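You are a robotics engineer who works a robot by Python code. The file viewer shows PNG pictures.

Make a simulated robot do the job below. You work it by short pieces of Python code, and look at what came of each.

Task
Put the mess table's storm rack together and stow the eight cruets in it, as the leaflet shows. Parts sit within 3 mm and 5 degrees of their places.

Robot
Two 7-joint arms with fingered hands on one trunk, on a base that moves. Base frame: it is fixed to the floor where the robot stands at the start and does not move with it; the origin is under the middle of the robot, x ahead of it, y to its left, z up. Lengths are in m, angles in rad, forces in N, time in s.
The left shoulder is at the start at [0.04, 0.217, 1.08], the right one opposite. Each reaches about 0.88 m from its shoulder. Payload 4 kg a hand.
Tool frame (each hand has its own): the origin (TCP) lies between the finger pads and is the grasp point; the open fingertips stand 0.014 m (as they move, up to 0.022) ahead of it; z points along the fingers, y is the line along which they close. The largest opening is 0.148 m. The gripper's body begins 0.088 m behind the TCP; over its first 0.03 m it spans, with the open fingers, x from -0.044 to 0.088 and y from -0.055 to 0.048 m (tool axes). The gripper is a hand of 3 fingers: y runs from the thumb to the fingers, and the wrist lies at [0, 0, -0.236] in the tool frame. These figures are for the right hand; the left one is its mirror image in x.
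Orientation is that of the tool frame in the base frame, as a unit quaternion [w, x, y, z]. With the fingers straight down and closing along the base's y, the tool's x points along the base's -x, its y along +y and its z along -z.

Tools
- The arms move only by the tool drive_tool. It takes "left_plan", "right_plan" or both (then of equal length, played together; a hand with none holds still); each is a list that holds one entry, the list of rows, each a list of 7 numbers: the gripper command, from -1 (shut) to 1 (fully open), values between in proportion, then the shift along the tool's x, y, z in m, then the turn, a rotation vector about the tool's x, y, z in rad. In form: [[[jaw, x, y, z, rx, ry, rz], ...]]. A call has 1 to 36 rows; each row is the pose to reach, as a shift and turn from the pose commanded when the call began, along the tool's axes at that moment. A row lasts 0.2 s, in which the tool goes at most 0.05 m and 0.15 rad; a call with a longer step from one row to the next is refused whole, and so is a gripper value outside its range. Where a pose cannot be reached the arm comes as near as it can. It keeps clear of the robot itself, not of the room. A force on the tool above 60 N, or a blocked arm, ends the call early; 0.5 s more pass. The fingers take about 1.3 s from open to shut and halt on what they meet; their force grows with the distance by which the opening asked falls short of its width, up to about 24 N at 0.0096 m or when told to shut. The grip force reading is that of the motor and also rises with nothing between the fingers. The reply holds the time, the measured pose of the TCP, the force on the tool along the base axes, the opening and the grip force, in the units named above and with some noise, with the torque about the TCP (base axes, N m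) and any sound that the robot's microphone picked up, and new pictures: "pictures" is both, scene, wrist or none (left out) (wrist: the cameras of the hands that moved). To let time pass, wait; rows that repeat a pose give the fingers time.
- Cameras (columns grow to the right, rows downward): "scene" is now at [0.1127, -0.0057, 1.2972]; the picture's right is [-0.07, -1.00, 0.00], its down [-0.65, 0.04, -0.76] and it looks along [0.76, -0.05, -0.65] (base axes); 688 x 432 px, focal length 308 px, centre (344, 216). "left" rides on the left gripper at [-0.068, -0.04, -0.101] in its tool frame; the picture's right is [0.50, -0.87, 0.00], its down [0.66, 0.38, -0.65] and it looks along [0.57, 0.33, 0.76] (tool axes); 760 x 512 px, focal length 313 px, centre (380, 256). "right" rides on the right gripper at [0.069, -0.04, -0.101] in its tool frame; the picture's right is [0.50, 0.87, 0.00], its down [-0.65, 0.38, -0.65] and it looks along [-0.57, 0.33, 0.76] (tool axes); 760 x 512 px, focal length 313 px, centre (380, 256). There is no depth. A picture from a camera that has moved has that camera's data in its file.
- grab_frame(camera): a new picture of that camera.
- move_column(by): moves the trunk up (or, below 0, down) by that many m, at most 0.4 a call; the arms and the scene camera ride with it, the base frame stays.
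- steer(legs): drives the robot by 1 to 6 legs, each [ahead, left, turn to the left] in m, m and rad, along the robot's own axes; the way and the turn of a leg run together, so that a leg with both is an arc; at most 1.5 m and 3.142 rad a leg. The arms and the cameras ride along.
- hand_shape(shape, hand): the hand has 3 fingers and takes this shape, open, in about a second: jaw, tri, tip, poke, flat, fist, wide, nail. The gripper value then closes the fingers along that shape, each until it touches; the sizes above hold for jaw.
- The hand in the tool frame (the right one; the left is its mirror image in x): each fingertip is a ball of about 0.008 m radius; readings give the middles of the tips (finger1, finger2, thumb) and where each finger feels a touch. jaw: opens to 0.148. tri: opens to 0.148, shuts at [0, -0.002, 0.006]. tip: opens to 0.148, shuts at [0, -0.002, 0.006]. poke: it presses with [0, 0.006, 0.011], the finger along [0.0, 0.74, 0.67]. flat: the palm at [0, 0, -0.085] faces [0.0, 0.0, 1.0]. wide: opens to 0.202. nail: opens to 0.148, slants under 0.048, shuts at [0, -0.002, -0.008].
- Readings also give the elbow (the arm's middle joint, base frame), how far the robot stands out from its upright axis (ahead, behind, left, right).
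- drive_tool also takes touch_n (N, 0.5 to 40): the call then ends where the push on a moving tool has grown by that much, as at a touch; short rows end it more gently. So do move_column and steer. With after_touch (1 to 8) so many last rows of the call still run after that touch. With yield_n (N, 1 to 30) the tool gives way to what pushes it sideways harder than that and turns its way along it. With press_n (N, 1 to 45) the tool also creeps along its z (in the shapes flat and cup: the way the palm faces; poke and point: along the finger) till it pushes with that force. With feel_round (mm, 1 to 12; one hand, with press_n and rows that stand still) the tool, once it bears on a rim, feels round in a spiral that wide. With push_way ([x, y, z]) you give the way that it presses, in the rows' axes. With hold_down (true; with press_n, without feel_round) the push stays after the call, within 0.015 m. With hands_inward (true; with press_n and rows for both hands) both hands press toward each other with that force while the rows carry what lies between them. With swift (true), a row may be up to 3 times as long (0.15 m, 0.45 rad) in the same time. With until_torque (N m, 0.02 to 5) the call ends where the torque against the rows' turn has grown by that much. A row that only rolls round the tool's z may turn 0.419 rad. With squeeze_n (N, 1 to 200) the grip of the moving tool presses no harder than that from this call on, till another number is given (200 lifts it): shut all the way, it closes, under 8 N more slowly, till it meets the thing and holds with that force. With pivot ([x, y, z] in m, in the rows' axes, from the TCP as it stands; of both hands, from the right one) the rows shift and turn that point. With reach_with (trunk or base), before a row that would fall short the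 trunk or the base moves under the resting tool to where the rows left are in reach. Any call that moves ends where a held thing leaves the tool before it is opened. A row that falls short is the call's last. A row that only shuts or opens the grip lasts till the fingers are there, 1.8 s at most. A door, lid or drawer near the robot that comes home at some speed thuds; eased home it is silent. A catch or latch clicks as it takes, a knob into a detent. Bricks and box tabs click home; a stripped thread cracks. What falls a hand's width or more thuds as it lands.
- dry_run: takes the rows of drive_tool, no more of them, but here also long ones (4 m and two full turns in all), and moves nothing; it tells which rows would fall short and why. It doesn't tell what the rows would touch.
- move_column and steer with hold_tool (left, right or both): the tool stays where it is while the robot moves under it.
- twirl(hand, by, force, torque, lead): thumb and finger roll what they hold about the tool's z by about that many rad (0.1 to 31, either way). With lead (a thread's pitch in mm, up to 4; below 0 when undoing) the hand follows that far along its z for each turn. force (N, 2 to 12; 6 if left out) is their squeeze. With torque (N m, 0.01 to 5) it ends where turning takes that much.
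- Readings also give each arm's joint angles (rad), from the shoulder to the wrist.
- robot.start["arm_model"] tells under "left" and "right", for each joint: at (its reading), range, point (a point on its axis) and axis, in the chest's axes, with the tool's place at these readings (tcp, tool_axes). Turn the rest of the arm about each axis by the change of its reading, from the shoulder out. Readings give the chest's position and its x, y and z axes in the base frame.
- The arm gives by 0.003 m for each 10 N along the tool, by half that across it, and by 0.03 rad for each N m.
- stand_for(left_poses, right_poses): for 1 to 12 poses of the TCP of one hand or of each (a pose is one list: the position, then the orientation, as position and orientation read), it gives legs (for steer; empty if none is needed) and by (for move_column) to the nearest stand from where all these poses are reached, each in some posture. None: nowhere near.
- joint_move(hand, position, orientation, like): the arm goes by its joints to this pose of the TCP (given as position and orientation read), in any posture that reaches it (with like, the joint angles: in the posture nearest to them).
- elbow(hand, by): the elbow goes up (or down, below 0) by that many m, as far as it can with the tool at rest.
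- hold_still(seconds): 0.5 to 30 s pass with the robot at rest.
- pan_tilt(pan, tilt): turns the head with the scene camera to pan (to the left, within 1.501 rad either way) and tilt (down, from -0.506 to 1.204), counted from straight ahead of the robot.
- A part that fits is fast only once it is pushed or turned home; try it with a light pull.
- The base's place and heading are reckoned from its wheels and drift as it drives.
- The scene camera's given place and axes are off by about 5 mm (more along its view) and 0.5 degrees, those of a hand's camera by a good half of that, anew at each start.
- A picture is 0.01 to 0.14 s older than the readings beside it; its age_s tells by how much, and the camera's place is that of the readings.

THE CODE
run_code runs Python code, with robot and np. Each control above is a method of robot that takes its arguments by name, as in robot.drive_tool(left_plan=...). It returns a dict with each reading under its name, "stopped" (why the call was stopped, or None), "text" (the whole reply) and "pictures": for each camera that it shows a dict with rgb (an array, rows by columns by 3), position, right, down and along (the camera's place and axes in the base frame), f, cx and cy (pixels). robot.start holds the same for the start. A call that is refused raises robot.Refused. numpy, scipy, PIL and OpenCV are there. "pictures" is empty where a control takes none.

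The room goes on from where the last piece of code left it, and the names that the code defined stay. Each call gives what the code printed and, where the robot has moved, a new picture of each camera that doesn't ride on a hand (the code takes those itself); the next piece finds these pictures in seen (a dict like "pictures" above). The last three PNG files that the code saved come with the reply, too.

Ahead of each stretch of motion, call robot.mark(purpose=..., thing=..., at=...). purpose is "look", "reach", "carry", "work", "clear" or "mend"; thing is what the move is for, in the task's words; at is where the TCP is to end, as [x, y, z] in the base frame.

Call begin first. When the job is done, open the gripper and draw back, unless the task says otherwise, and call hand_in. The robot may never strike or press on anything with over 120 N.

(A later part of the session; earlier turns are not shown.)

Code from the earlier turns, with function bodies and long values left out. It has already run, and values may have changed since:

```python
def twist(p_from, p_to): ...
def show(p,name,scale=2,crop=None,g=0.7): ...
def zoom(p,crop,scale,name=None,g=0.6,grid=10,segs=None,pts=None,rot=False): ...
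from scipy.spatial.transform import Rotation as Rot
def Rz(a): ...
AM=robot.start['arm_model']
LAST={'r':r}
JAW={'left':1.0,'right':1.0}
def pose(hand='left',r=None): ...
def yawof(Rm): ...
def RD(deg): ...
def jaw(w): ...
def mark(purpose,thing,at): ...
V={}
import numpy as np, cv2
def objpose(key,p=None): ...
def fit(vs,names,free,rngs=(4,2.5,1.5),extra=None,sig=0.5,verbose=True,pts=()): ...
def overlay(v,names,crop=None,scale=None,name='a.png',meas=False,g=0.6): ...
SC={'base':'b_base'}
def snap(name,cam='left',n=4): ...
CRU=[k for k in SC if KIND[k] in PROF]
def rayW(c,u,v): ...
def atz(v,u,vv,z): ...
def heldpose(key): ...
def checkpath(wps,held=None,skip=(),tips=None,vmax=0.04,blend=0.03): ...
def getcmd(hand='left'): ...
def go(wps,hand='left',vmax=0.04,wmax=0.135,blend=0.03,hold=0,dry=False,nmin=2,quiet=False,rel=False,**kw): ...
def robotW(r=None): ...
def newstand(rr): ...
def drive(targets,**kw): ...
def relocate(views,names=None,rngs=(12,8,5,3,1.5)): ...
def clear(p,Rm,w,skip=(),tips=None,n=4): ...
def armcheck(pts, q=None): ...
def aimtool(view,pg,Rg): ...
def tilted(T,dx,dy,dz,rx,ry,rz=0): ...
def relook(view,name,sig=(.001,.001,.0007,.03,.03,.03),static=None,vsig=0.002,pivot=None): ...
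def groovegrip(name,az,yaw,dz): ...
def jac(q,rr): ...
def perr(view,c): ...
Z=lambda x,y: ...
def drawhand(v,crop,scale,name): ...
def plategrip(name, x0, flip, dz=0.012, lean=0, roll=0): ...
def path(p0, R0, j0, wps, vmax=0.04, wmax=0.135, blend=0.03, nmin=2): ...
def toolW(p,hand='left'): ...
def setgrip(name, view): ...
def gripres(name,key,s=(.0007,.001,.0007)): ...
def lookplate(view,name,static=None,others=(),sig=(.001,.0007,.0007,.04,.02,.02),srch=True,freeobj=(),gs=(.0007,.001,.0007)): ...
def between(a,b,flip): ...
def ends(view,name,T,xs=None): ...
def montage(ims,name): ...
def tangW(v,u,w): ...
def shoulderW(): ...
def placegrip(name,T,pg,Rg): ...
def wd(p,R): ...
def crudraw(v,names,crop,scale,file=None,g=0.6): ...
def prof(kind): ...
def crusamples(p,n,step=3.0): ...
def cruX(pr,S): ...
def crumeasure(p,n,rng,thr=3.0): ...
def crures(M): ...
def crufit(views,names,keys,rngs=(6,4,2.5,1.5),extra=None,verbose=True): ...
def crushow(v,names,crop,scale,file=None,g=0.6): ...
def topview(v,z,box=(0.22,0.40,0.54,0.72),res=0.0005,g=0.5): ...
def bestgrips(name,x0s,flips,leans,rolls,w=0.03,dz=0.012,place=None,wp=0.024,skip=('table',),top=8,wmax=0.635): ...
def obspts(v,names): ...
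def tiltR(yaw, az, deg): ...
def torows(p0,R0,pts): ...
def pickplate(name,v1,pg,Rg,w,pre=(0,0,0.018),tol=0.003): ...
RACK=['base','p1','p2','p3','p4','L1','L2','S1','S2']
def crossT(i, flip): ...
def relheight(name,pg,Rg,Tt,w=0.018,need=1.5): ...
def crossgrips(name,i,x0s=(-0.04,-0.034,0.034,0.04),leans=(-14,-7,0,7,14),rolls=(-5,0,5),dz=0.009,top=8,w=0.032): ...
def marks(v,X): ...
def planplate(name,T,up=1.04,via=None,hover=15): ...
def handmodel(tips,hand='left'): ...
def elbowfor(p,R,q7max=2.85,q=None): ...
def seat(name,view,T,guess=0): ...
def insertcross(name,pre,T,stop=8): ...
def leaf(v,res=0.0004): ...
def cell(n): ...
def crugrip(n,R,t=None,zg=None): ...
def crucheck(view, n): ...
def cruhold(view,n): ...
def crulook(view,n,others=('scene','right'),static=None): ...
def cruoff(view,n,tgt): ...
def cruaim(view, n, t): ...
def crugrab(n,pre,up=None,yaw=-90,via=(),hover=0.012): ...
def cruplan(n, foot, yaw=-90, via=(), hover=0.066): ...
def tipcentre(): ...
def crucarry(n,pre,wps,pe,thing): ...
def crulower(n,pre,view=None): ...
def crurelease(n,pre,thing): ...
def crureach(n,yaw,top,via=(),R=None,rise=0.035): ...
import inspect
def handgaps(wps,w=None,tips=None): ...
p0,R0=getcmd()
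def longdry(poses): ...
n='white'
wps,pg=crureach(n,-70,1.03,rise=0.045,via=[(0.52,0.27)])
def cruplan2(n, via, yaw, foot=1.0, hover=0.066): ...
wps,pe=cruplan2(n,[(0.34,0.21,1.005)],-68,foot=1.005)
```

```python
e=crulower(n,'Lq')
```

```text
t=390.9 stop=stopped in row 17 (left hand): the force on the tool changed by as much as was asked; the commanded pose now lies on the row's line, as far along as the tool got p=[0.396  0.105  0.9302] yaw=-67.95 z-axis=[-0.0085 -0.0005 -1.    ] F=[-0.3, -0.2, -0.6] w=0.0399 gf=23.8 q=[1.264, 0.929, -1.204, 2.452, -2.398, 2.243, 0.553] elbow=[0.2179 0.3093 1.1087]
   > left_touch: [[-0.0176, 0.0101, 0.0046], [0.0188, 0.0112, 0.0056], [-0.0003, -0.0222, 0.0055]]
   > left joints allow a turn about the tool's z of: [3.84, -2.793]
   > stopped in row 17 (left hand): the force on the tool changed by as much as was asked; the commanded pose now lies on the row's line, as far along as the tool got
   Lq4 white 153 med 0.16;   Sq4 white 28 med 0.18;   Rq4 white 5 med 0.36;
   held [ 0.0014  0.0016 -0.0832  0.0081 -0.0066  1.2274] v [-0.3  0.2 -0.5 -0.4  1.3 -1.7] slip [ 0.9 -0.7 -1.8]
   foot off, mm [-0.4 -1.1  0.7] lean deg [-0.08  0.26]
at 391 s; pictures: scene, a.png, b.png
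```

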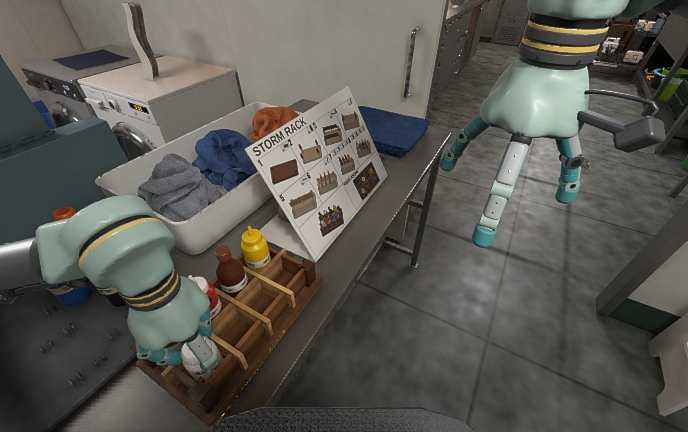

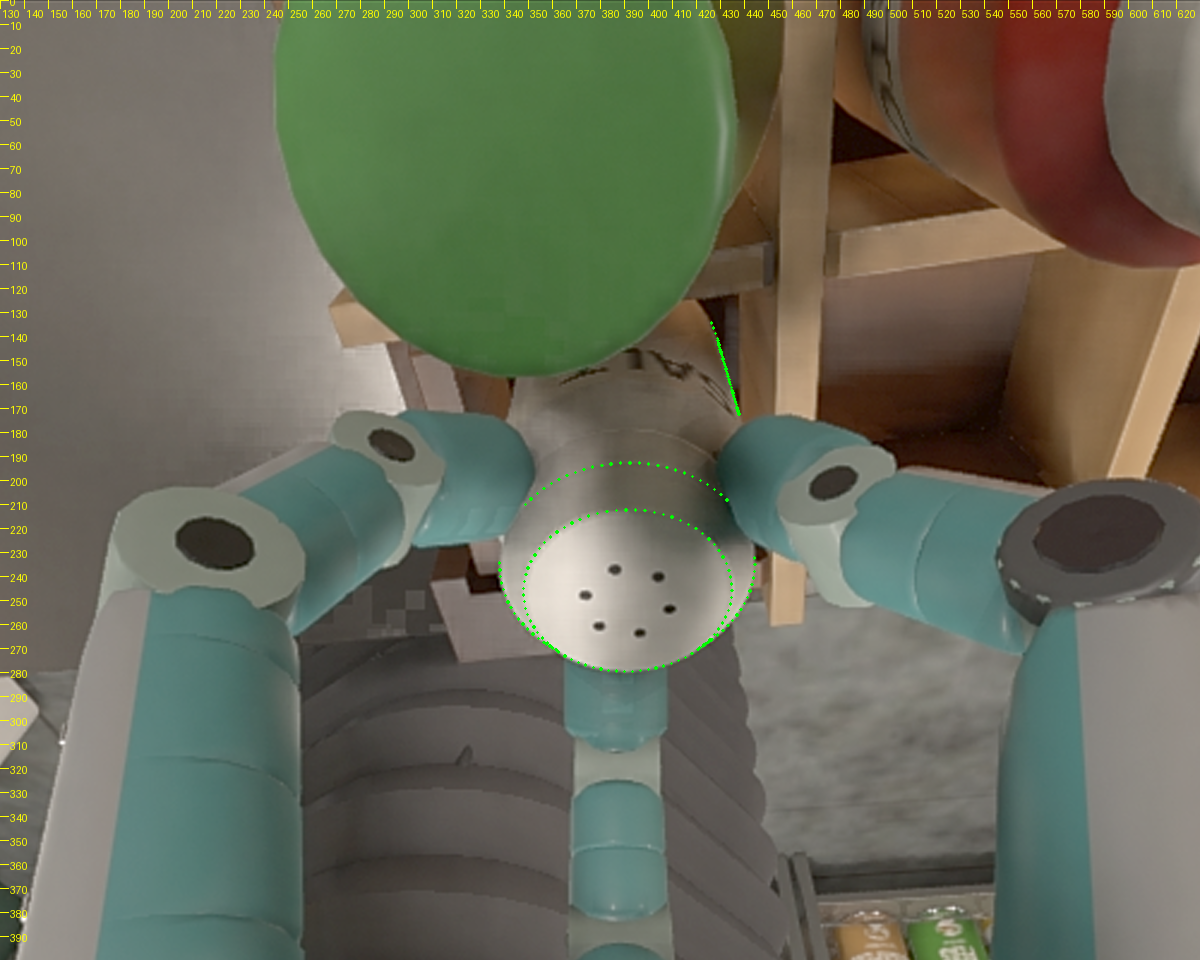

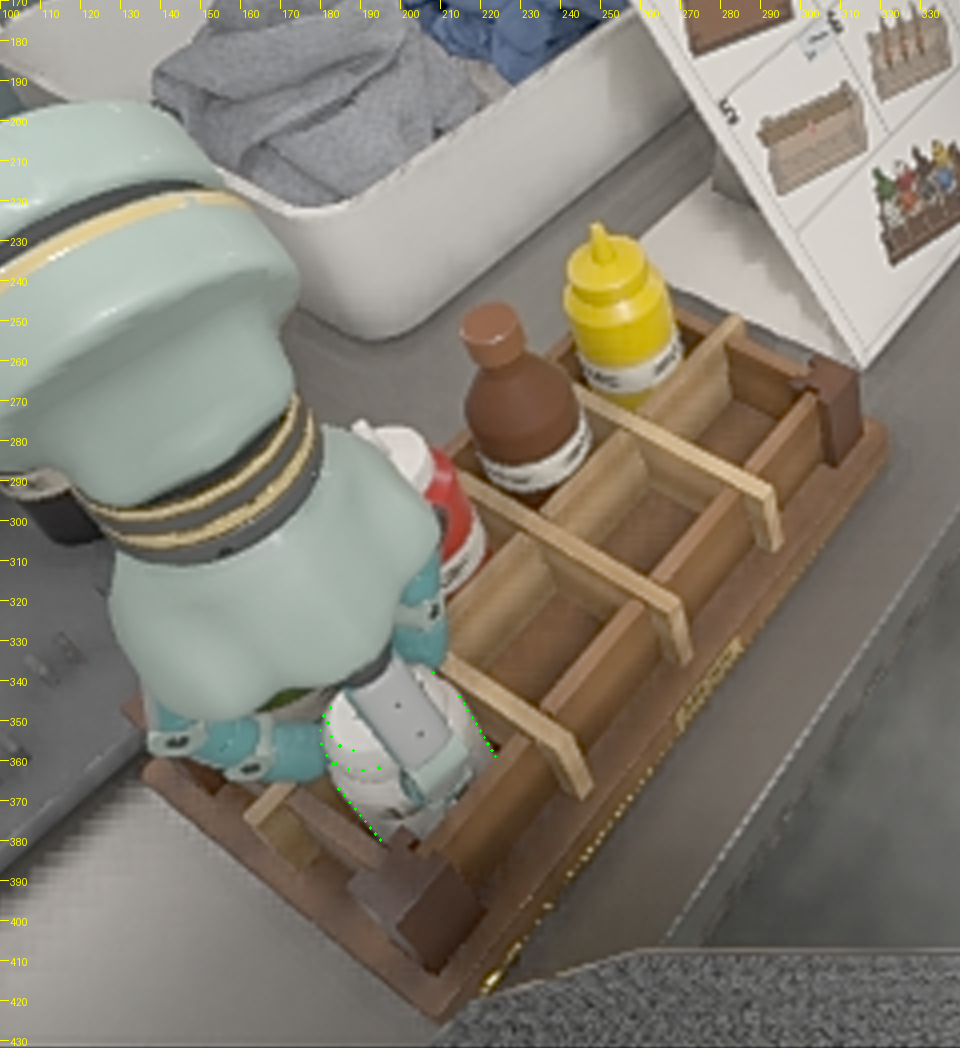

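```python
crurelease(n,'Lq','salt shaker')
crushow('Lq5',CRU,(130,0,630,400),2.4,'a.png')
print(LAST['r']['text'])
```

```text
t=392.4 stop=None p=[0.3964 0.1044 0.93  ] yaw=-68.01 z-axis=[-0.0056 -0.0004 -1.    ] F=[-0.3, 0.5, -0.4] w=0.053 gf=0.0 q=[1.262, 0.925, -1.204, 2.452, -2.4, 2.243, 0.555] elbow=[0.2163 0.3109 1.1095]
   > left_mean force: [0.06, 0.03, 0.26]
   > right_mean force: [0.06, -0.1, -0.27]
   > left joints allow a turn about the tool's z of: [3.84, -2.793]
   tips [[-0.0303, 0.0178, 0.0059], [0.0296, 0.0178, 0.0066], [-0.0004, -0.0358, 0.0063]] torque [-0.04, 0.0, 0.01]
   Lq5 white 187 med 0.17;   Sq5 white 29 med 0.31;   Rq5 white 9 med 0.52;
   stands off, mm [-0.3 -0.5  1. ] [0.15 0.05]
time: 392.4
left_position: [1.0001, -0.2577, 0.93]
left_orientation: [0.002, 0.893, -0.449, -0.002]
left_ft_force: [-0.3, 0.5, -0.4]
left_mean force: [0.06, 0.03, 0.26]
left_ft_torque: [-0.04, 0.0, 0.01]
left_grip_width: 0.053
left_gripper_force: 0.0
left_shape: jaw
left_fingertips: [[-0.0303, 0.0178, 0.0059], [0.0296, 0.0178, 0.0066], [-0.0004, -0.0358, 0.0063]]
left_joint angles: [1.262, 0.925, -1.204, 2.452, -2.4, 2.243, 0.555]
left_elbow: [0.7737, -0.1033, 1.1095]
right_position: [1.3462, -0.4974, 1.1655]
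right_orientation: [-0.001, -0.376, 0.926, -0.001]
right_ft_force: [-0.6, 0.7, 0.4]
right_mean force: [0.06, -0.1, -0.27]
right_ft_torque: [-0.02, -0.02, -0.03]
right_grip_width: 0.148
right_gripper_force: 0.1
right_shape: jaw
right_fingertips: [[0.0709, 0.0401, 0.006], [-0.0713, 0.0405, 0.0061], [-0.0001, -0.0816, 0.0058]]
right_joint angles: [1.998, 0.703, -1.374, 1.88, -2.037, 2.443, 1.918]
right_elbow: [1.4396, -0.7414, 1.301]
left joints allow a turn about the tool's z of: [3.84, -2.793]
trunk travel left (down, up): [-0.342, 0.163]
robot x, y, heading: [0.9226, -0.6469, 0.771]
stands out: [0.493, 0.276, 0.564, 0.499]
chest position: [0.923, -0.6449, 1.1712]
chest axes: [[0.7171, 0.697, -0.004], [-0.697, 0.7171, -0.0003], [0.0027, 0.003, 1.0]]
head pan, tilt: [-0.002, 0.719]
at 392 s; pictures: scene, a.png
```

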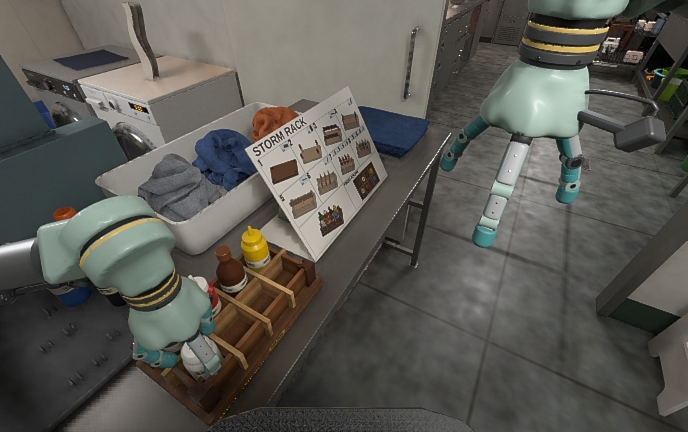

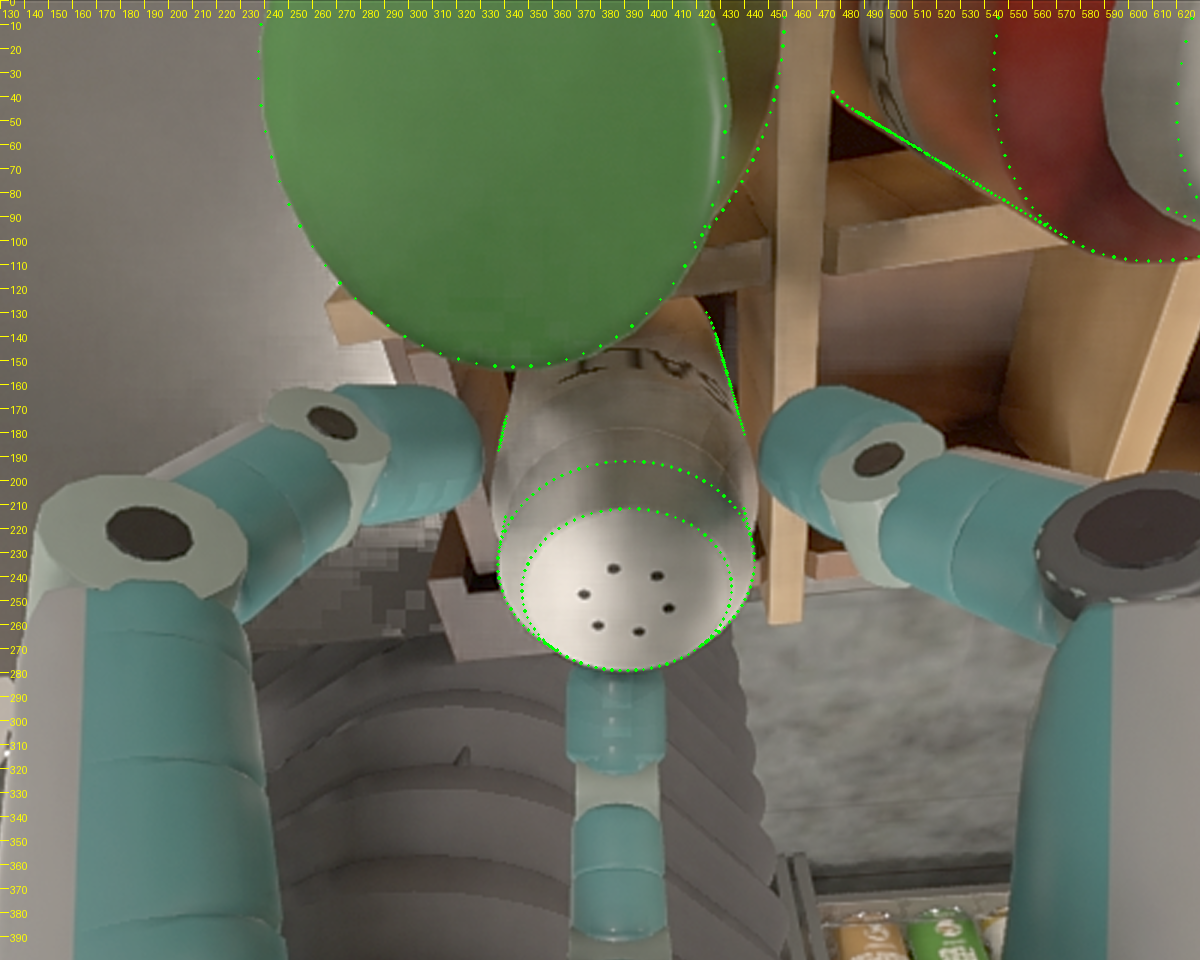

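```python
print([k for k in V if k[0]=='S'][:40])
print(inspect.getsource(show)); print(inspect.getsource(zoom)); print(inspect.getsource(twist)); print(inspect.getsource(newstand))
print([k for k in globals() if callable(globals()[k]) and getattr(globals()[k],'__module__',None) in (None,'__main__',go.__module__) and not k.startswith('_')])
from PIL import Image
im=robot.start['pictures']['scene']['rgb']; Image.fromarray(im).resize((1376,864),Image.BICUBIC).save('a.png')
```

```text
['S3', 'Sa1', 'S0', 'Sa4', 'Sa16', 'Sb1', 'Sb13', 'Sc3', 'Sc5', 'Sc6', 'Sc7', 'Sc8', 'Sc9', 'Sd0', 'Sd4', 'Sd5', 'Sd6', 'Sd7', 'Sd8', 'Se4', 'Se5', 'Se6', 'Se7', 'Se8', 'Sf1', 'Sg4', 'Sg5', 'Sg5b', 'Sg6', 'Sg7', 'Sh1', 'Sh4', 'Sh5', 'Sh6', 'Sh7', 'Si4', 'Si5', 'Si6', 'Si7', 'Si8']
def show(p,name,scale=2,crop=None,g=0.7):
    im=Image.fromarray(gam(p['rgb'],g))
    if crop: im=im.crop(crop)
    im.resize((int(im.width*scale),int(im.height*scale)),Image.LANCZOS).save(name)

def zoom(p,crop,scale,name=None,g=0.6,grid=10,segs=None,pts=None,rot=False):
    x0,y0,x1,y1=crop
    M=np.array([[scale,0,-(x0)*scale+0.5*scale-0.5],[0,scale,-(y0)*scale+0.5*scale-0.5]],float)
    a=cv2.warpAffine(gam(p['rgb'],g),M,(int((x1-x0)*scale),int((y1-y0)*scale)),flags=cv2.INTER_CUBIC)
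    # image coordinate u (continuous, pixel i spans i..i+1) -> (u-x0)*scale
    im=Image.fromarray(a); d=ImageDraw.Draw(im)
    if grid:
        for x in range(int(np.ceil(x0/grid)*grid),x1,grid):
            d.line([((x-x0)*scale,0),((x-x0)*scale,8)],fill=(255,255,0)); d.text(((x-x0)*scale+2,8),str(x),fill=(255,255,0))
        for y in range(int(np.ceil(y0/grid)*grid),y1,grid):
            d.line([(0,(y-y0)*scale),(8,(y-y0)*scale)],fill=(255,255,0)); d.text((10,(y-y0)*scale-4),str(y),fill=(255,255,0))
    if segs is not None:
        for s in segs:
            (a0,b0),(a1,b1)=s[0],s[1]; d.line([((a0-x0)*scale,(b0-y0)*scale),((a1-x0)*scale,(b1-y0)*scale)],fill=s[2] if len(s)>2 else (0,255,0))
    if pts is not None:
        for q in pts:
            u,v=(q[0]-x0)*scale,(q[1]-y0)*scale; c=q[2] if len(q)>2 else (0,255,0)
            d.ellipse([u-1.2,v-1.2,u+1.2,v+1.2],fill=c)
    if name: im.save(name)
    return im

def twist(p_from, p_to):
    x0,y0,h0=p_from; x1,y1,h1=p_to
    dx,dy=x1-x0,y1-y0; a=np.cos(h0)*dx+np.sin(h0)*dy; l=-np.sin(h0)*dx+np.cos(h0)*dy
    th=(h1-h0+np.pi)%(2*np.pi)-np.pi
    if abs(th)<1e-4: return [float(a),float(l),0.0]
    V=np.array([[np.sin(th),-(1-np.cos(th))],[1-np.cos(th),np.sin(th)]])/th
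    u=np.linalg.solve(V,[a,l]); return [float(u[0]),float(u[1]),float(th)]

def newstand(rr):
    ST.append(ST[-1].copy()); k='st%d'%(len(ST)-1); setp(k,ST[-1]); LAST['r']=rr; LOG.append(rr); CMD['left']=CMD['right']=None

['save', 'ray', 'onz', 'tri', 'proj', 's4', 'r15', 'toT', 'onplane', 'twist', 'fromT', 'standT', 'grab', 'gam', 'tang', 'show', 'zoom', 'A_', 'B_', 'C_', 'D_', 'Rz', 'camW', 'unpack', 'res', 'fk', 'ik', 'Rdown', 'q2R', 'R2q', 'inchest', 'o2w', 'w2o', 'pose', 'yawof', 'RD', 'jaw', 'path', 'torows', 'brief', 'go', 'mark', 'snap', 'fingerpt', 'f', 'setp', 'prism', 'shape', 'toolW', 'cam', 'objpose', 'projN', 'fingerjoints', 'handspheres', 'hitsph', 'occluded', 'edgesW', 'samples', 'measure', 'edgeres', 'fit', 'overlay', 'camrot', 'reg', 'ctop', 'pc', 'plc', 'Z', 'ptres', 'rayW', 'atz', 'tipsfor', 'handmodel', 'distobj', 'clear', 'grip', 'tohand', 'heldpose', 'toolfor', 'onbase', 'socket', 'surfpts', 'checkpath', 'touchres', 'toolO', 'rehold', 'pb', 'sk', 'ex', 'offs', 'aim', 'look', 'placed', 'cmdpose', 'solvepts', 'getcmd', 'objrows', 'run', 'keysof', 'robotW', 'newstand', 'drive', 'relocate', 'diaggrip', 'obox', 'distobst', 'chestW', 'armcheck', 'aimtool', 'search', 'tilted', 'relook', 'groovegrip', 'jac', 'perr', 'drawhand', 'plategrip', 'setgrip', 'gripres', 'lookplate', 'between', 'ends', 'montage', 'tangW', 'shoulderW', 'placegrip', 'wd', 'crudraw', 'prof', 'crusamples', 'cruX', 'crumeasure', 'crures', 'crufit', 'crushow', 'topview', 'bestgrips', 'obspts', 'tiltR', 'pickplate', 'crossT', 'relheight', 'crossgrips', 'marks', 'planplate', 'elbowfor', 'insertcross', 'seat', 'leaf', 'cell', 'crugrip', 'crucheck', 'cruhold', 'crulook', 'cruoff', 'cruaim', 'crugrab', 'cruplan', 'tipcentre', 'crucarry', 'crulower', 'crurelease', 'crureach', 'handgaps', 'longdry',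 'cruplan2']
at 392 s; pictures: a.png
```

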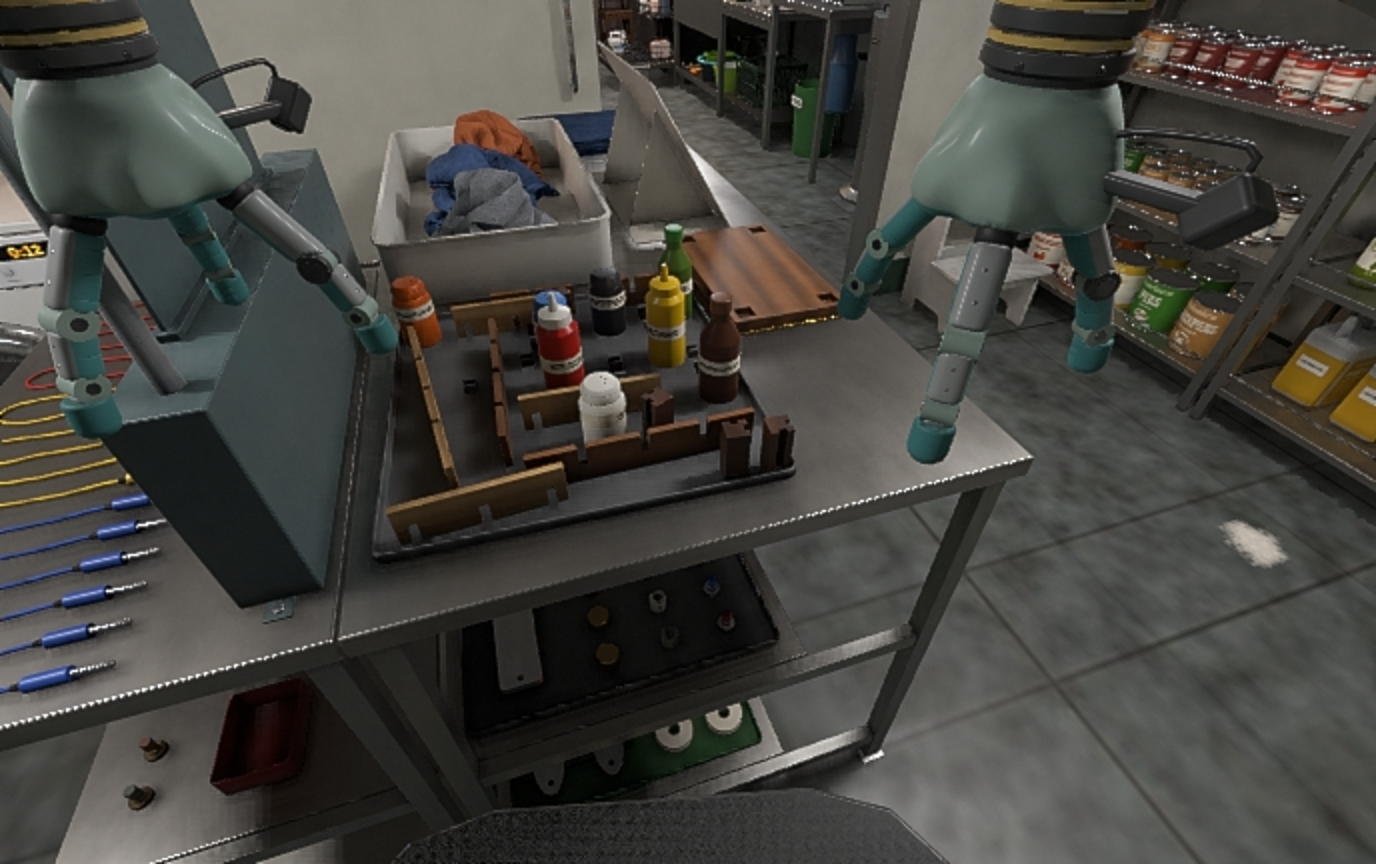

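```python
snap('Rr0','right'); show(V['Rr0'],'a.png',2); show(V['Lq3'],'b.png',2)
print(pose('right')[0], robotW(), np.degrees(robotW()[2]))
sh=shoulderW(); print(sh)
P=np.array(AM['left']['point']); print(P, np.linalg.norm(P[3]-P[1]),np.linalg.norm(P[5]-P[3]),AM['left']['range'])
```

```text
[ 0.6708 -0.2149  1.1655] [ 0.2231 -0.2526  0.5159] 29.55612050910242
[ 0.148  -0.0451  1.172 ]
[[0.0354 0.1462 0.001 ]
 [0.0354 0.2164 0.001 ]
 [0.1009 0.291  0.0473]
 [0.272  0.4433 0.1648]
 [0.3415 0.3935 0.2035]
 [0.4484 0.2475 0.2576]
 [0.4488 0.2474 0.2026]] 0.3664609256114491 0.2794037222371957 [[-1.15192, 2.96706], [-0.40143, 2.56563], [-2.56563, 2.56563], [0.03491, 2.51327], [-2.86234, 2.86234], [-2.86234, 2.86234], [-3.00197, 3.00197]]
at 392 s; pictures: a.png, b.png
```

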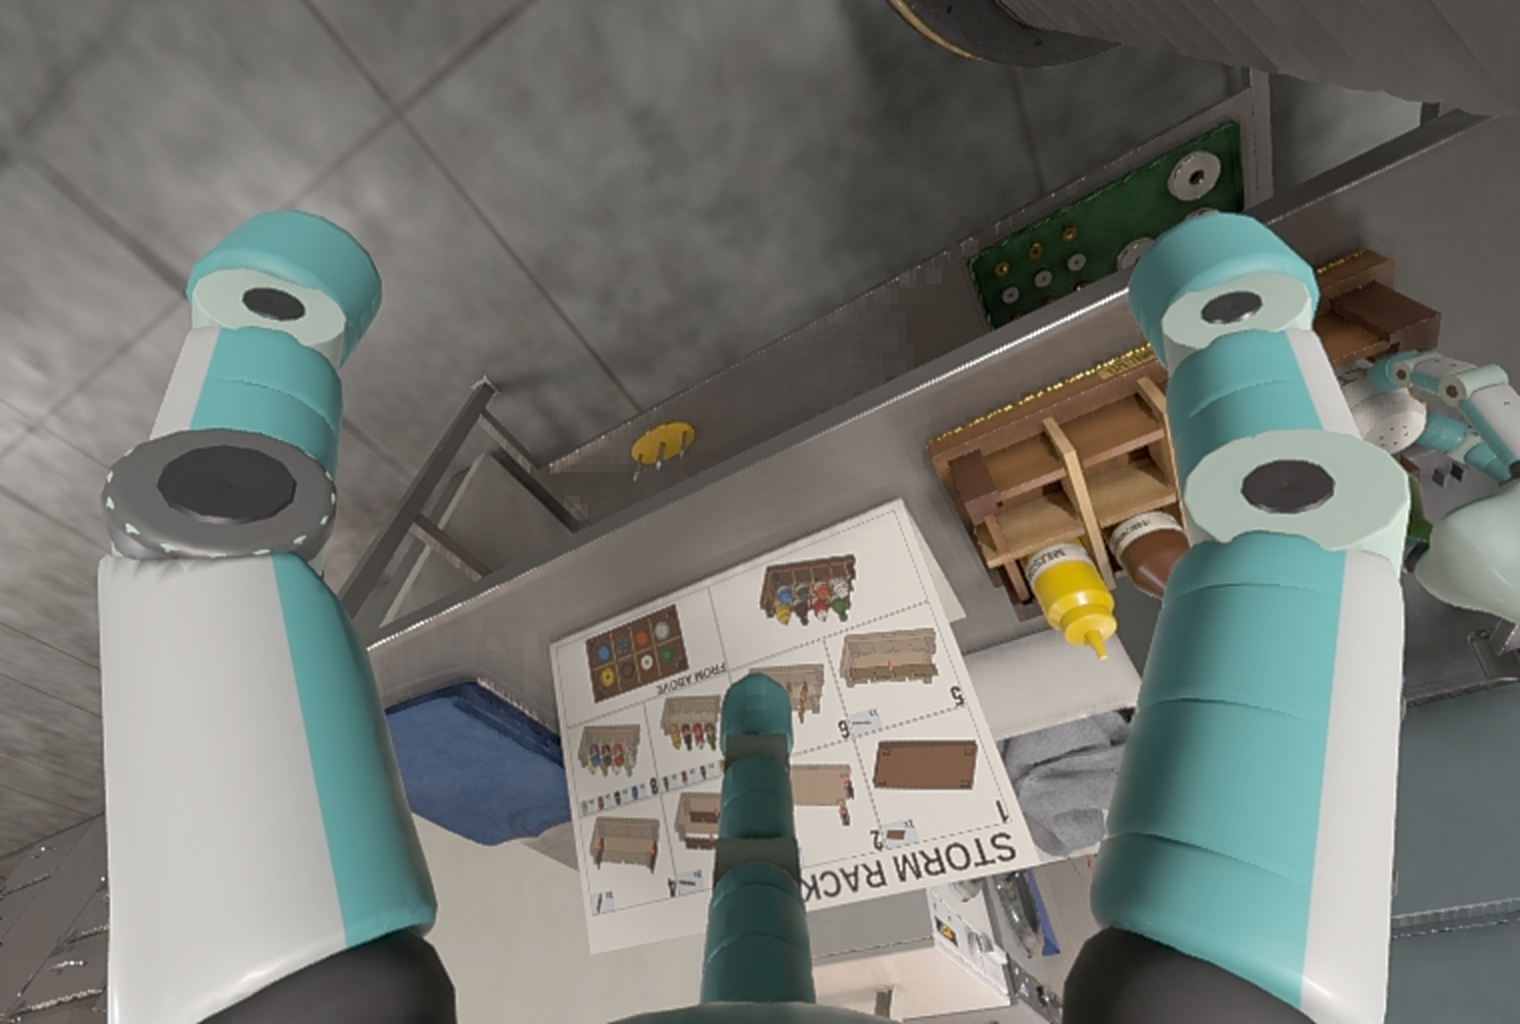

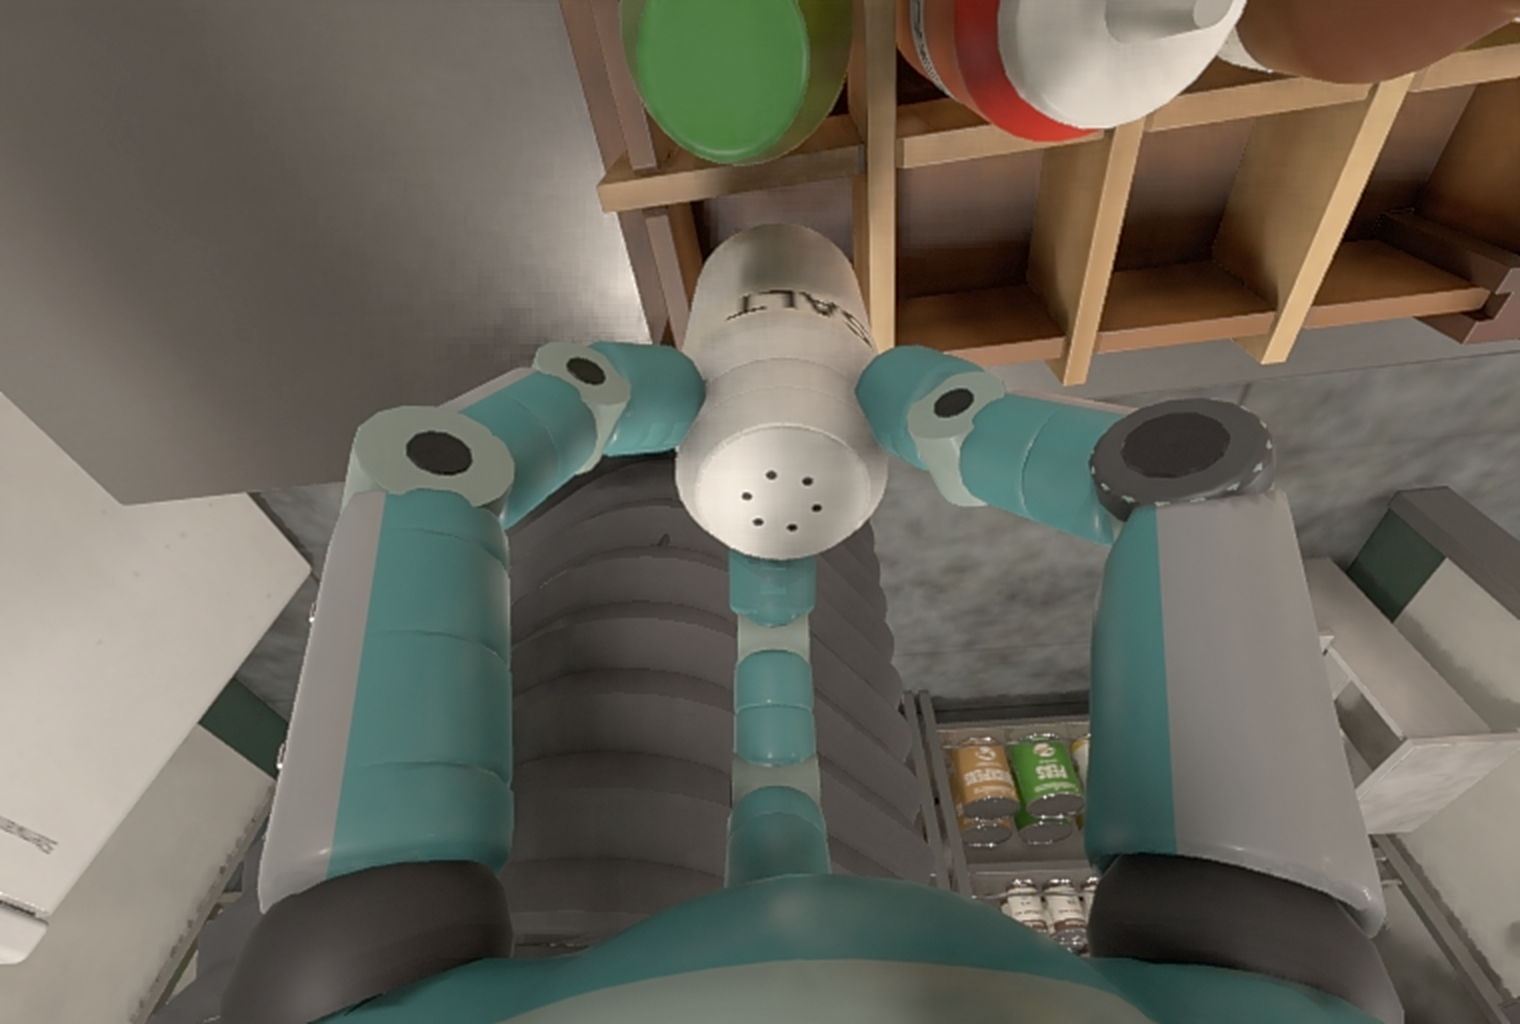

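```python
n='orange'; t_o=objpose(SC[n])[0]; print(t_o)
def tipaz(Rm): return np.round(np.degrees([np.arctan2(*(Rm@np.array([np.cos(a),np.sin(a),0]))[[1,0]]) for a in np.radians([150,30,270])])%360)
def camaz(Rm): v=Rm@np.array([-0.068,-0.04,0]); return round(np.degrees(np.arctan2(v[1],v[0]))%360)
shB1=shoulderW(); shB2=np.array([0.425,-0.028,1.17])
for yw in range(-165,60,15):
    Rg=tiltR(yw,266,13.5); pg=crugrip(n,Rg); sh=shB2
    s=f'{yw} tips {tipaz(Rg)} cam {camaz(Rg)} wd {wd(pg,Rg):.3f} {clear(pg,Rg,0.066,skip=(n,),n=2)}'
    sh=shB1; out=[]
    for yp in range(-195,75,5):
        Rp=Rz(np.radians(yp-yw))@Rg; pp=crugrip(n,Rp,t=cell(n)); cl=clear(pp,Rp,0.054,skip=(n,),n=1)[0]; out.append((cl[1],yp,cl[0],round(wd(pp,Rp),3)))
    print(s,'\n      place',sorted([o for o in out if -100<=o[1]<=-30],reverse=True)[:2],sorted(out,reverse=True)[:1])
```

```text
[0.4714 0.6608 0.8241]
-165 tips [ 44. 165. 285.] cam 345 wd 0.635 [('bin', 34.2), ('box', 45.0)] 
      place [(14.7, -70, 'red', np.float64(0.404)), (14.0, -65, 'brown', np.float64(0.405))] [(14.7, -70, 'red', np.float64(0.404))]
-150 tips [ 59. 180. 301.] cam 359 wd 0.635 [('box', 35.6), ('bin', 42.1)] 
      place [(15.7, -70, 'cC', np.float64(0.397)), (14.8, -65, 'white', np.float64(0.399))] [(15.7, -70, 'cC', np.float64(0.397))]
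-135 tips [ 75. 195. 316.] cam 14 wd 0.635 [('bin', 29.7), ('box', 29.7)] 
      place [(17.0, -70, 'red', np.float64(0.387)), (14.7, -65, 'white', np.float64(0.391))] [(17.0, -70, 'red', np.float64(0.387))]
-120 tips [ 90. 209. 331.] cam 29 wd 0.635 [('bin', 20.6), ('box', 27.7)] 
      place [(17.1, -70, 'white', np.float64(0.375)), (14.6, -75, 'red', np.float64(0.371))] [(17.1, -70, 'white', np.float64(0.375))]
-105 tips [105. 224. 345.] cam 44 wd 0.635 [('bin', 15.6), ('box', 28.7)] 
      place [(16.2, -70, 'L1', np.float64(0.361)), (15.4, -75, 'red', np.float64(0.357))] [(16.2, -70, 'L1', np.float64(0.361))]
-90 tips [121. 239. 360.] cam 59 wd 0.635 [('bin', 15.2), ('box', 17.6)] 
      place [(15.0, -70, 'L1', np.float64(0.347)), (15.0, -75, 'L1', np.float64(0.342))] [(15.0, -70, 'L1', np.float64(0.347))]
-75 tips [136. 255.  15.] cam 74 wd 0.635 [('box', 12.5), ('bin', 18.4)] 
      place [(14.3, -70, 'L1', np.float64(0.332)), (14.3, -75, 'L1', np.float64(0.328))] [(14.3, -70, 'L1', np.float64(0.332))]
-60 tips [151. 270.  29.] cam 90 wd 0.635 [('box', 11.7), ('bin', 24.9)] 
      place [(14.2, -75, 'L1', np.float64(0.315)), (13.4, -70, 'white', np.float64(0.319))] [(14.2, -75, 'L1', np.float64(0.315))]
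-45 tips [165. 285.  44.] cam 105 wd 0.635 [('box', 12.1), ('bin', 34.2)] 
      place [(14.6, -75, 'L1', np.float64(0.304)), (12.5, -80, 'red', np.float64(0.302))] [(14.7, 50, 'red', np.float64(0.404))]
-30 tips [180. 301.  59.] cam 120 wd 0.635 [('box', 16.8), ('bin', 42.1)] 
      place [(14.9, -75, 'white', np.float64(0.298)), (12.2, -80, 'red', np.float64(0.296))] [(15.7, 50, 'cC', np.float64(0.397))]
-15 tips [195. 316.  75.] cam 135 wd 0.635 [('box', 27.8), ('bin', 29.7)] 
      place [(12.3, -75, 'green', np.float64(0.295)), (10.4, -70, 'white', np.float64(0.295))] [(17.0, 50, 'red', np.float64(0.387))]
0 tips [209. 331.  90.] cam 150 wd 0.635 [('bin', 20.6), ('box', 27.7)] 
      place [(10.3, -70, 'white', np.float64(0.296)), (10.2, -75, 'green', np.float64(0.297))] [(17.1, 50, 'white', np.float64(0.375))]
15 tips [224. 345. 105.] cam 165 wd 0.635 [('bin', 15.6), ('box', 29.7)] 
      place [(10.6, -70, 'white', np.float64(0.301)), (8.8, -75, 'green', np.float64(0.304))] [(16.2, 50, 'L1', np.float64(0.361))]
30 tips [239. 360. 121.] cam 179 wd 0.635 [('bin', 15.2), ('box', 35.5)] 
      place [(8.3, -70, 'green', np.float64(0.31)), (6.9, -65, 'white', np.float64(0.307))] [(15.0, 50, 'L1', np.float64(0.347))]
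45 tips [255.  15. 136.] cam 194 wd 0.635 [('bin', 18.4), ('box', 44.8)] 
      place [(7.5, -65, 'white', np.float64(0.318)), (6.4, -70, 'green', np.float64(0.322))] [(14.3, 50, 'L1', np.float64(0.332))]
at 392 s; pictures: none, as the robot has not moved
```

```python
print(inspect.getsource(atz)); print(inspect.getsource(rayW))
snap('Sr0','scene')
for nm,uv in dict(pillar=(597,301),pillar2=(640,336),stool=(672,431),stool2=(660,385),leg=(415,266)).items():
    try: print(nm,atz('Sr0',uv,0.0))
    except Exception as ex_: print(nm,atz(V['Sr0'],uv,0.0))
sh=shoulderW(); p0,R0=pose()
Rg=tiltR(-128,266,13); 
wps=[(p0+[0,0,0.025],R0,JAW['left'],0.015),(np.array([p0[0],p0[1],1.035]),R0,None),(np.array([0.41,0.24,1.04]),RD(-85),jaw(0.06)),(np.array([0.44,0.40,1.02]),tiltR(-112,266,8),jaw(0.066))]
checkpath(wps); armcheck(go(wps,dry=True))
for s_ in (shB1,shB2):
    sh=s_; print(wd(wps[-1][0],wps[-1][1]))
sh=shoulderW()
```

```text
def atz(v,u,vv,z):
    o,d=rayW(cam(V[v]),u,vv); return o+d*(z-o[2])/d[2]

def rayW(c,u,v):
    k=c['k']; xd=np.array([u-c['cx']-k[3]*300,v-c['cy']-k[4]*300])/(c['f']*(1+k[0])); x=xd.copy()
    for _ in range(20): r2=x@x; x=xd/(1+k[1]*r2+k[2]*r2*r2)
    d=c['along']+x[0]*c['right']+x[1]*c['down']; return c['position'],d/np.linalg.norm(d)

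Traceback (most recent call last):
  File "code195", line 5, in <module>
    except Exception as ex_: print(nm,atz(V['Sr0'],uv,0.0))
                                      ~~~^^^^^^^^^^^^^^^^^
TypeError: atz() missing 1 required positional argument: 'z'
at 392 s; pictures: none, as the robot has not moved
```

```python
for nm,uv in dict(pillar=(597,301),pillar2=(640,336),stool=(672,431),stool2=(660,385),leg=(415,266)).items(): print(nm,atz('Sr0',*uv,0.0))
sh=shoulderW(); p0,R0=pose()
wps=[(p0+[0,0,0.025],R0,JAW['left'],0.015),(np.array([p0[0],p0[1],1.035]),R0,None),(np.array([0.41,0.24,1.04]),RD(-85),jaw(0.06)),(np.array([0.44,0.40,1.02]),tiltR(-112,266,8),jaw(0.066))]
checkpath(wps); armcheck(go(wps,dry=True))
for s_ in (shB1,shB2):
    sh=s_; print(wd(wps[-1][0],wps[-1][1]))
sh=shoulderW()
```

```text
pillar [ 1.7539 -0.8882  0.    ]
pillar2 [ 1.6312 -1.057   0.    ]
stool [ 1.2282 -1.114   0.    ]
stool2 [ 1.409  -1.1022  0.    ]
leg [1.5097 0.0114 0.    ]
  clear ('hand', 'white') (3.6, array([0.396, 0.104, 0.934]))
  clear ('hand', 'red') (21.3, array([0.396, 0.104, 0.934]))
  clear ('hand', 'green') (22.4, array([0.396, 0.104, 0.934]))
  clear ('hand', 'p2') (23.6, array([0.396, 0.104, 0.934]))
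  clear ('hand', 'cA') (24.9, array([0.396, 0.104, 0.934]))
  clear ('hand', 'brown') (86.5, array([0.404, 0.179, 1.038]))
13 rows: every row is in reach
  arm: least clearance (np.float64(0.11), 'green') ik error 0.0001 last q [ 1.75  1.08 -1.57  1.52 -2.36  2.12 -1.2 ] elbow [0.1663 0.3192 1.2071]
0.510513714021162
0.40420116345170004
at 392 s; pictures: scene
```

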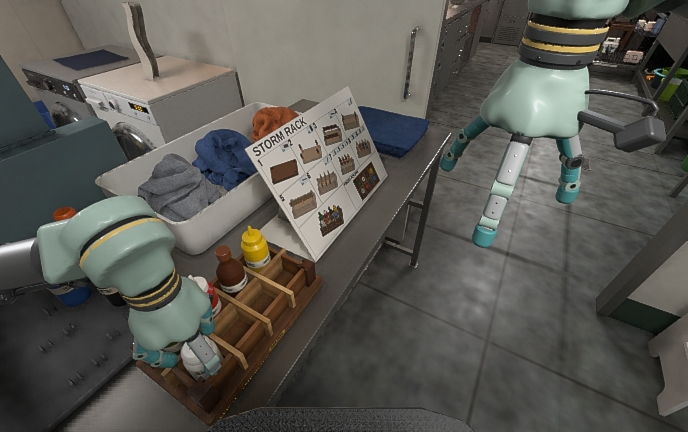

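```python
pgo=crugrip('orange',tiltR(-128,266,13),zg=0.0765)
mark('reach','orange shaker',pgo)
go(wps)
B1=robotW().copy()
rr=drive([(0.45,-0.245,15)],hold_tool='left')
print(rr['text'][:1500])
snap('Lr1'); snap('Rr1','right'); snap('Sr1','scene')
show(V['Lr1'],'a.png',1.6); show(V['Rr1'],'b.png',1.6)
```

```text
t=396.0 stop=None p=[0.4385 0.403  1.0194] yaw=-111.94 z-axis=[ 0.0066  0.1375 -0.9905] F=[-0.3, -0.2, 0.0] w=0.0636 gf=0.0 q=[1.772, 1.093, -1.592, 1.538, -2.349, 2.114, -1.19] elbow=[0.1632 0.3194 1.2107]
   > left joints allow a turn about the tool's z of: [1.92, -4.538]
t=401.4 stop=None p=[0.4475 0.4036 1.0206] yaw=-112.51 z-axis=[ 0.0126  0.1401 -0.9901] F=[-0.1, 0.1, 0.0] w=0.0638 gf=0.1 q=[1.745, 2.073, -1.342, 2.009, -2.548, 2.426, -1.681] elbow=[0.2078 0.2588 1.1498]
   robot [ 0.4562 -0.2417  0.2629] 15.060288292292592
time: 401.4
left_position: [0.9741, 0.0447, 1.0206]
left_orientation: [0.037, -0.656, 0.751, 0.06]
left_ft_force: [-0.1, 0.1, 0.0]
left_ft_torque: [0.01, -0.02, -0.01]
left_grip_width: 0.0638
left_gripper_force: 0.1
left_shape: jaw
left_fingertips: [[-0.035, 0.02, 0.0058], [0.0355, 0.0198, 0.0053], [0.0003, -0.0395, 0.0058]]
left_joint angles: [1.745, 2.073, -1.342, 2.009, -2.548, 2.426, -1.681]
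left_elbow: [0.7787, -0.1559, 1.1498]
right_position: [1.5947, -0.543, 1.1666]
right_orientation: [0.0, -0.256, 0.967, 0.0]
right_ft_force: [0.4, 0.6, -0.6]
right_ft_torque: [0.05, 0.02, -0.01]
right_grip_width: 0.148
right_gripper_force: 0.0
right_shape: jaw
right_fingertips: [[0.0709, 0.0401, 0.006], [-0.0713, 0.0405, 0.0061], [-0.0001, -0.0816, 0.0058]]
right_joint angles: [2.004, 0.702, -1.379, 1.868, -2.037, 2.445, 1.908]
right_elbow: [1.6237, -0.802, 1.2987]
trunk travel left (down, up): [-0.34, 0.166]
robot x, y, heading: [1.1454, -0.5775, 0.518]
stands out: [0.493, 0.276, 0.696, 0.497]
chest position: [1.1465, -0.5771, 1.168]
chest axes: [[0.8706, 0.492, -0.002], [-0.492, 0.8706, -0.0012], [0.0012, 0.002, 1.0]]
head pan, tilt: [-0.002, 0.719]
at 401 s; pictures: scene, a.png, b.png
```

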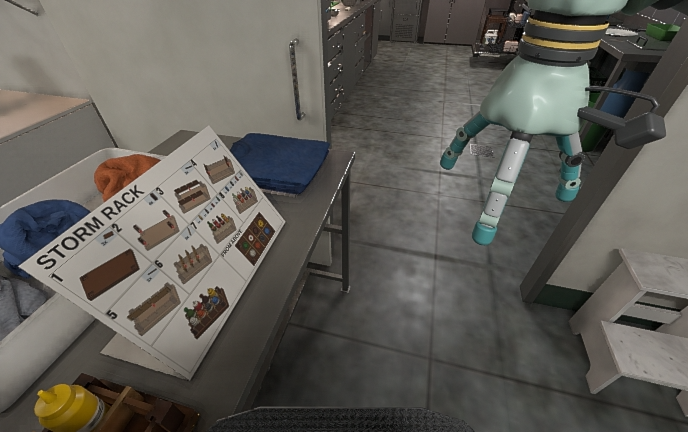

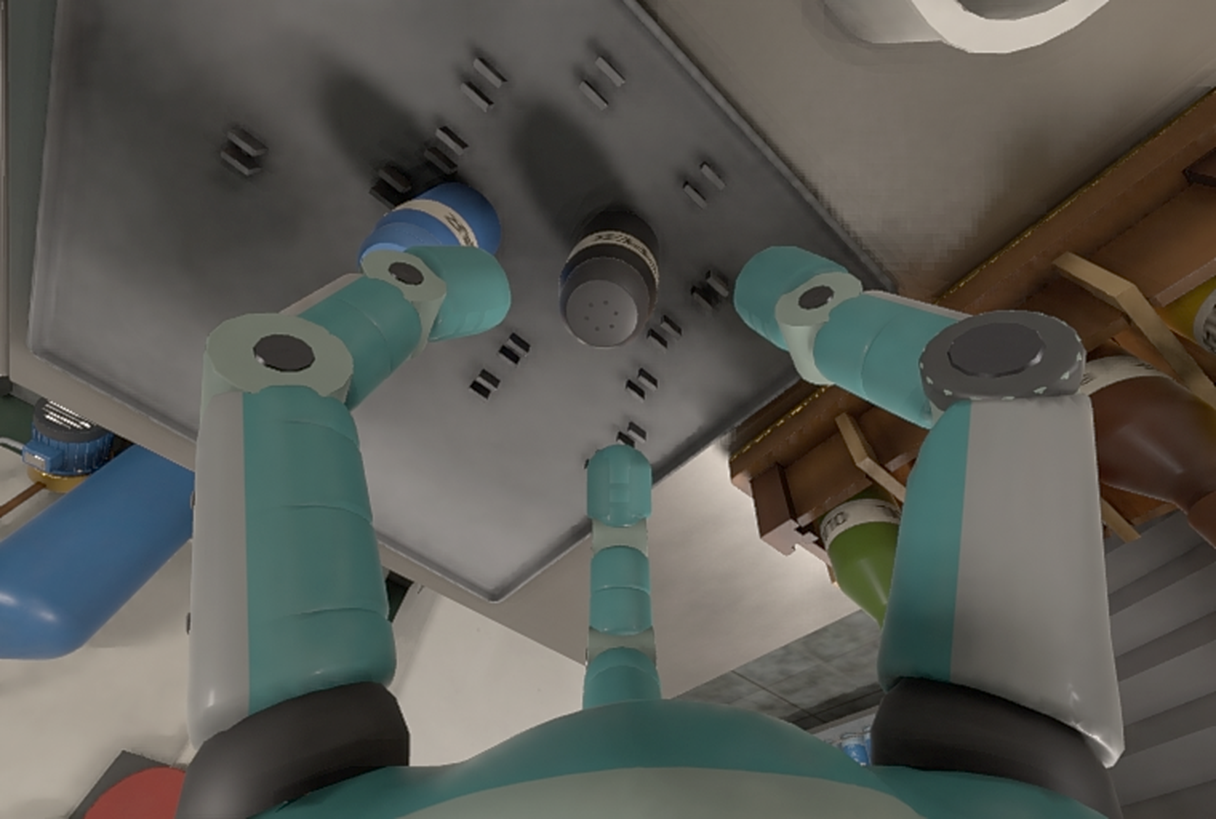

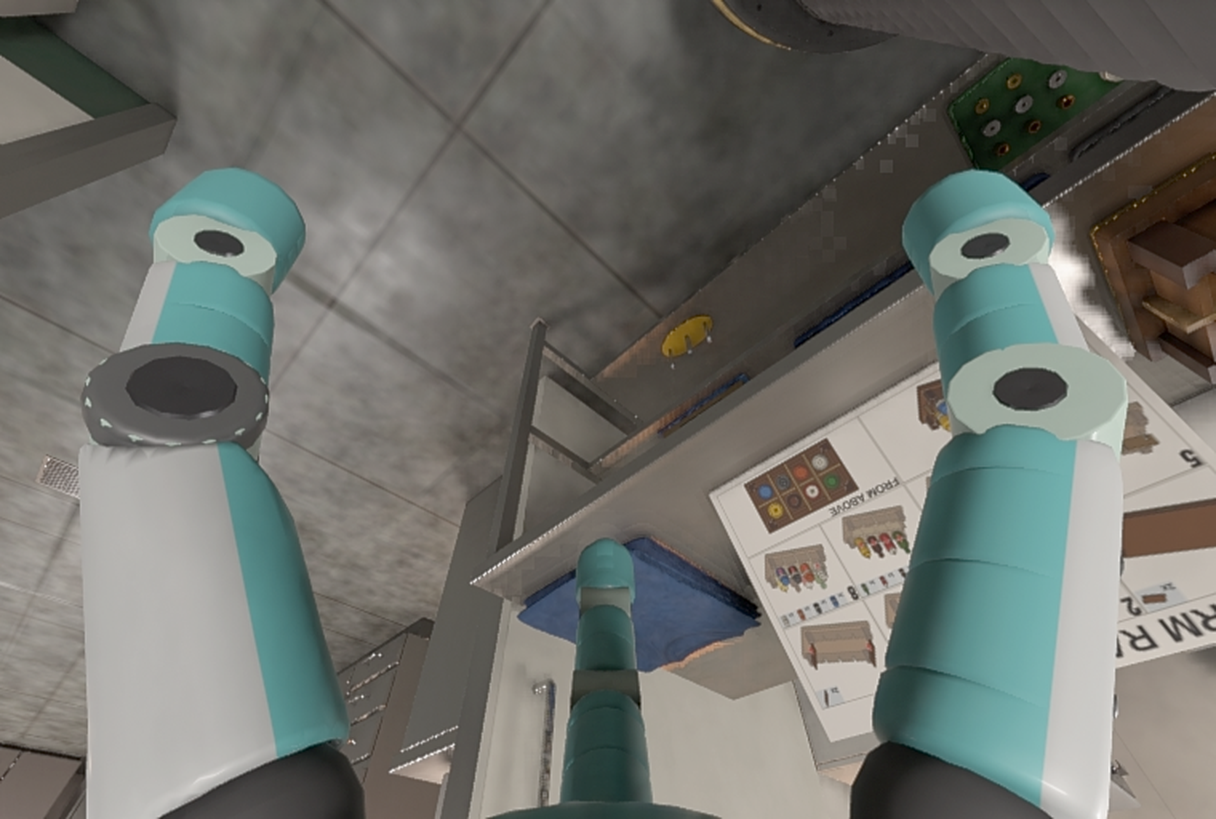

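```python
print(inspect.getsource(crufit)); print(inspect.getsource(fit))
relocate(['Lr1','Rr1','Sr1'],RACK,rngs=(16,10,6,3,1.5))
print(pose()[0], shoulderW())
crushow('Lr1',CRU,(0,0,760,512),1.8,'a.png')
overlay('Lr1',RACK,(400,50,760,400),3,'b.png')
```

```text
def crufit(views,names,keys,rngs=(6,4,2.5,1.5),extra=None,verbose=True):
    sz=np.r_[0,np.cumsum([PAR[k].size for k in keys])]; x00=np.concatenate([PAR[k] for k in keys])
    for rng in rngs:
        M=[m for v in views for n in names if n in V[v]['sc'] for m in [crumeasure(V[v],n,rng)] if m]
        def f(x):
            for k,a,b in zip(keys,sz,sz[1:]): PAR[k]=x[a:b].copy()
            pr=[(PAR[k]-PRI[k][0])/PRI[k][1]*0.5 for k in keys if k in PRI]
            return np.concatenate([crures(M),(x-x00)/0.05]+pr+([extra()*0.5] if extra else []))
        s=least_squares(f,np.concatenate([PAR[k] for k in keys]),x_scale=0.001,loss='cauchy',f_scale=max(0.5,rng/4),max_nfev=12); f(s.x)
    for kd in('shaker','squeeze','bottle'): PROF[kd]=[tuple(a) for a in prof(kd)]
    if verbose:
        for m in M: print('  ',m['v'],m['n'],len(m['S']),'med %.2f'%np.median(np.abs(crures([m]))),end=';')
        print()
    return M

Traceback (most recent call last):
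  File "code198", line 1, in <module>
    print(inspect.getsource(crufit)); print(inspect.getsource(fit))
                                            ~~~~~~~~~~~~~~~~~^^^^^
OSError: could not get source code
at 401 s; pictures: none, as the robot has not moved
```

```python
relocate(['Lr1','Rr1','Sr1'],RACK,rngs=(16,10,6,3,1.5))
print(pose()[0], shoulderW())
crushow('Lr1',CRU,(0,0,760,512),1.8,'a.png')
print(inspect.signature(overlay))
overlay('Lr1',RACK,(400,50,760,400),3,'b.png')
```

```text
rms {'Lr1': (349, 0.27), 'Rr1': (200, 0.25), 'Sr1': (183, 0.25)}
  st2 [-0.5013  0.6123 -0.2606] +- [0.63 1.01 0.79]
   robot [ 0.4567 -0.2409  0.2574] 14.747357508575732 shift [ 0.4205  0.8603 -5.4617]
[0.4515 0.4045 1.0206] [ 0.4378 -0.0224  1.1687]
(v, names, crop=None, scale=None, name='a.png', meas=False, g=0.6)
at 401 s; pictures: a.png, b.png
```

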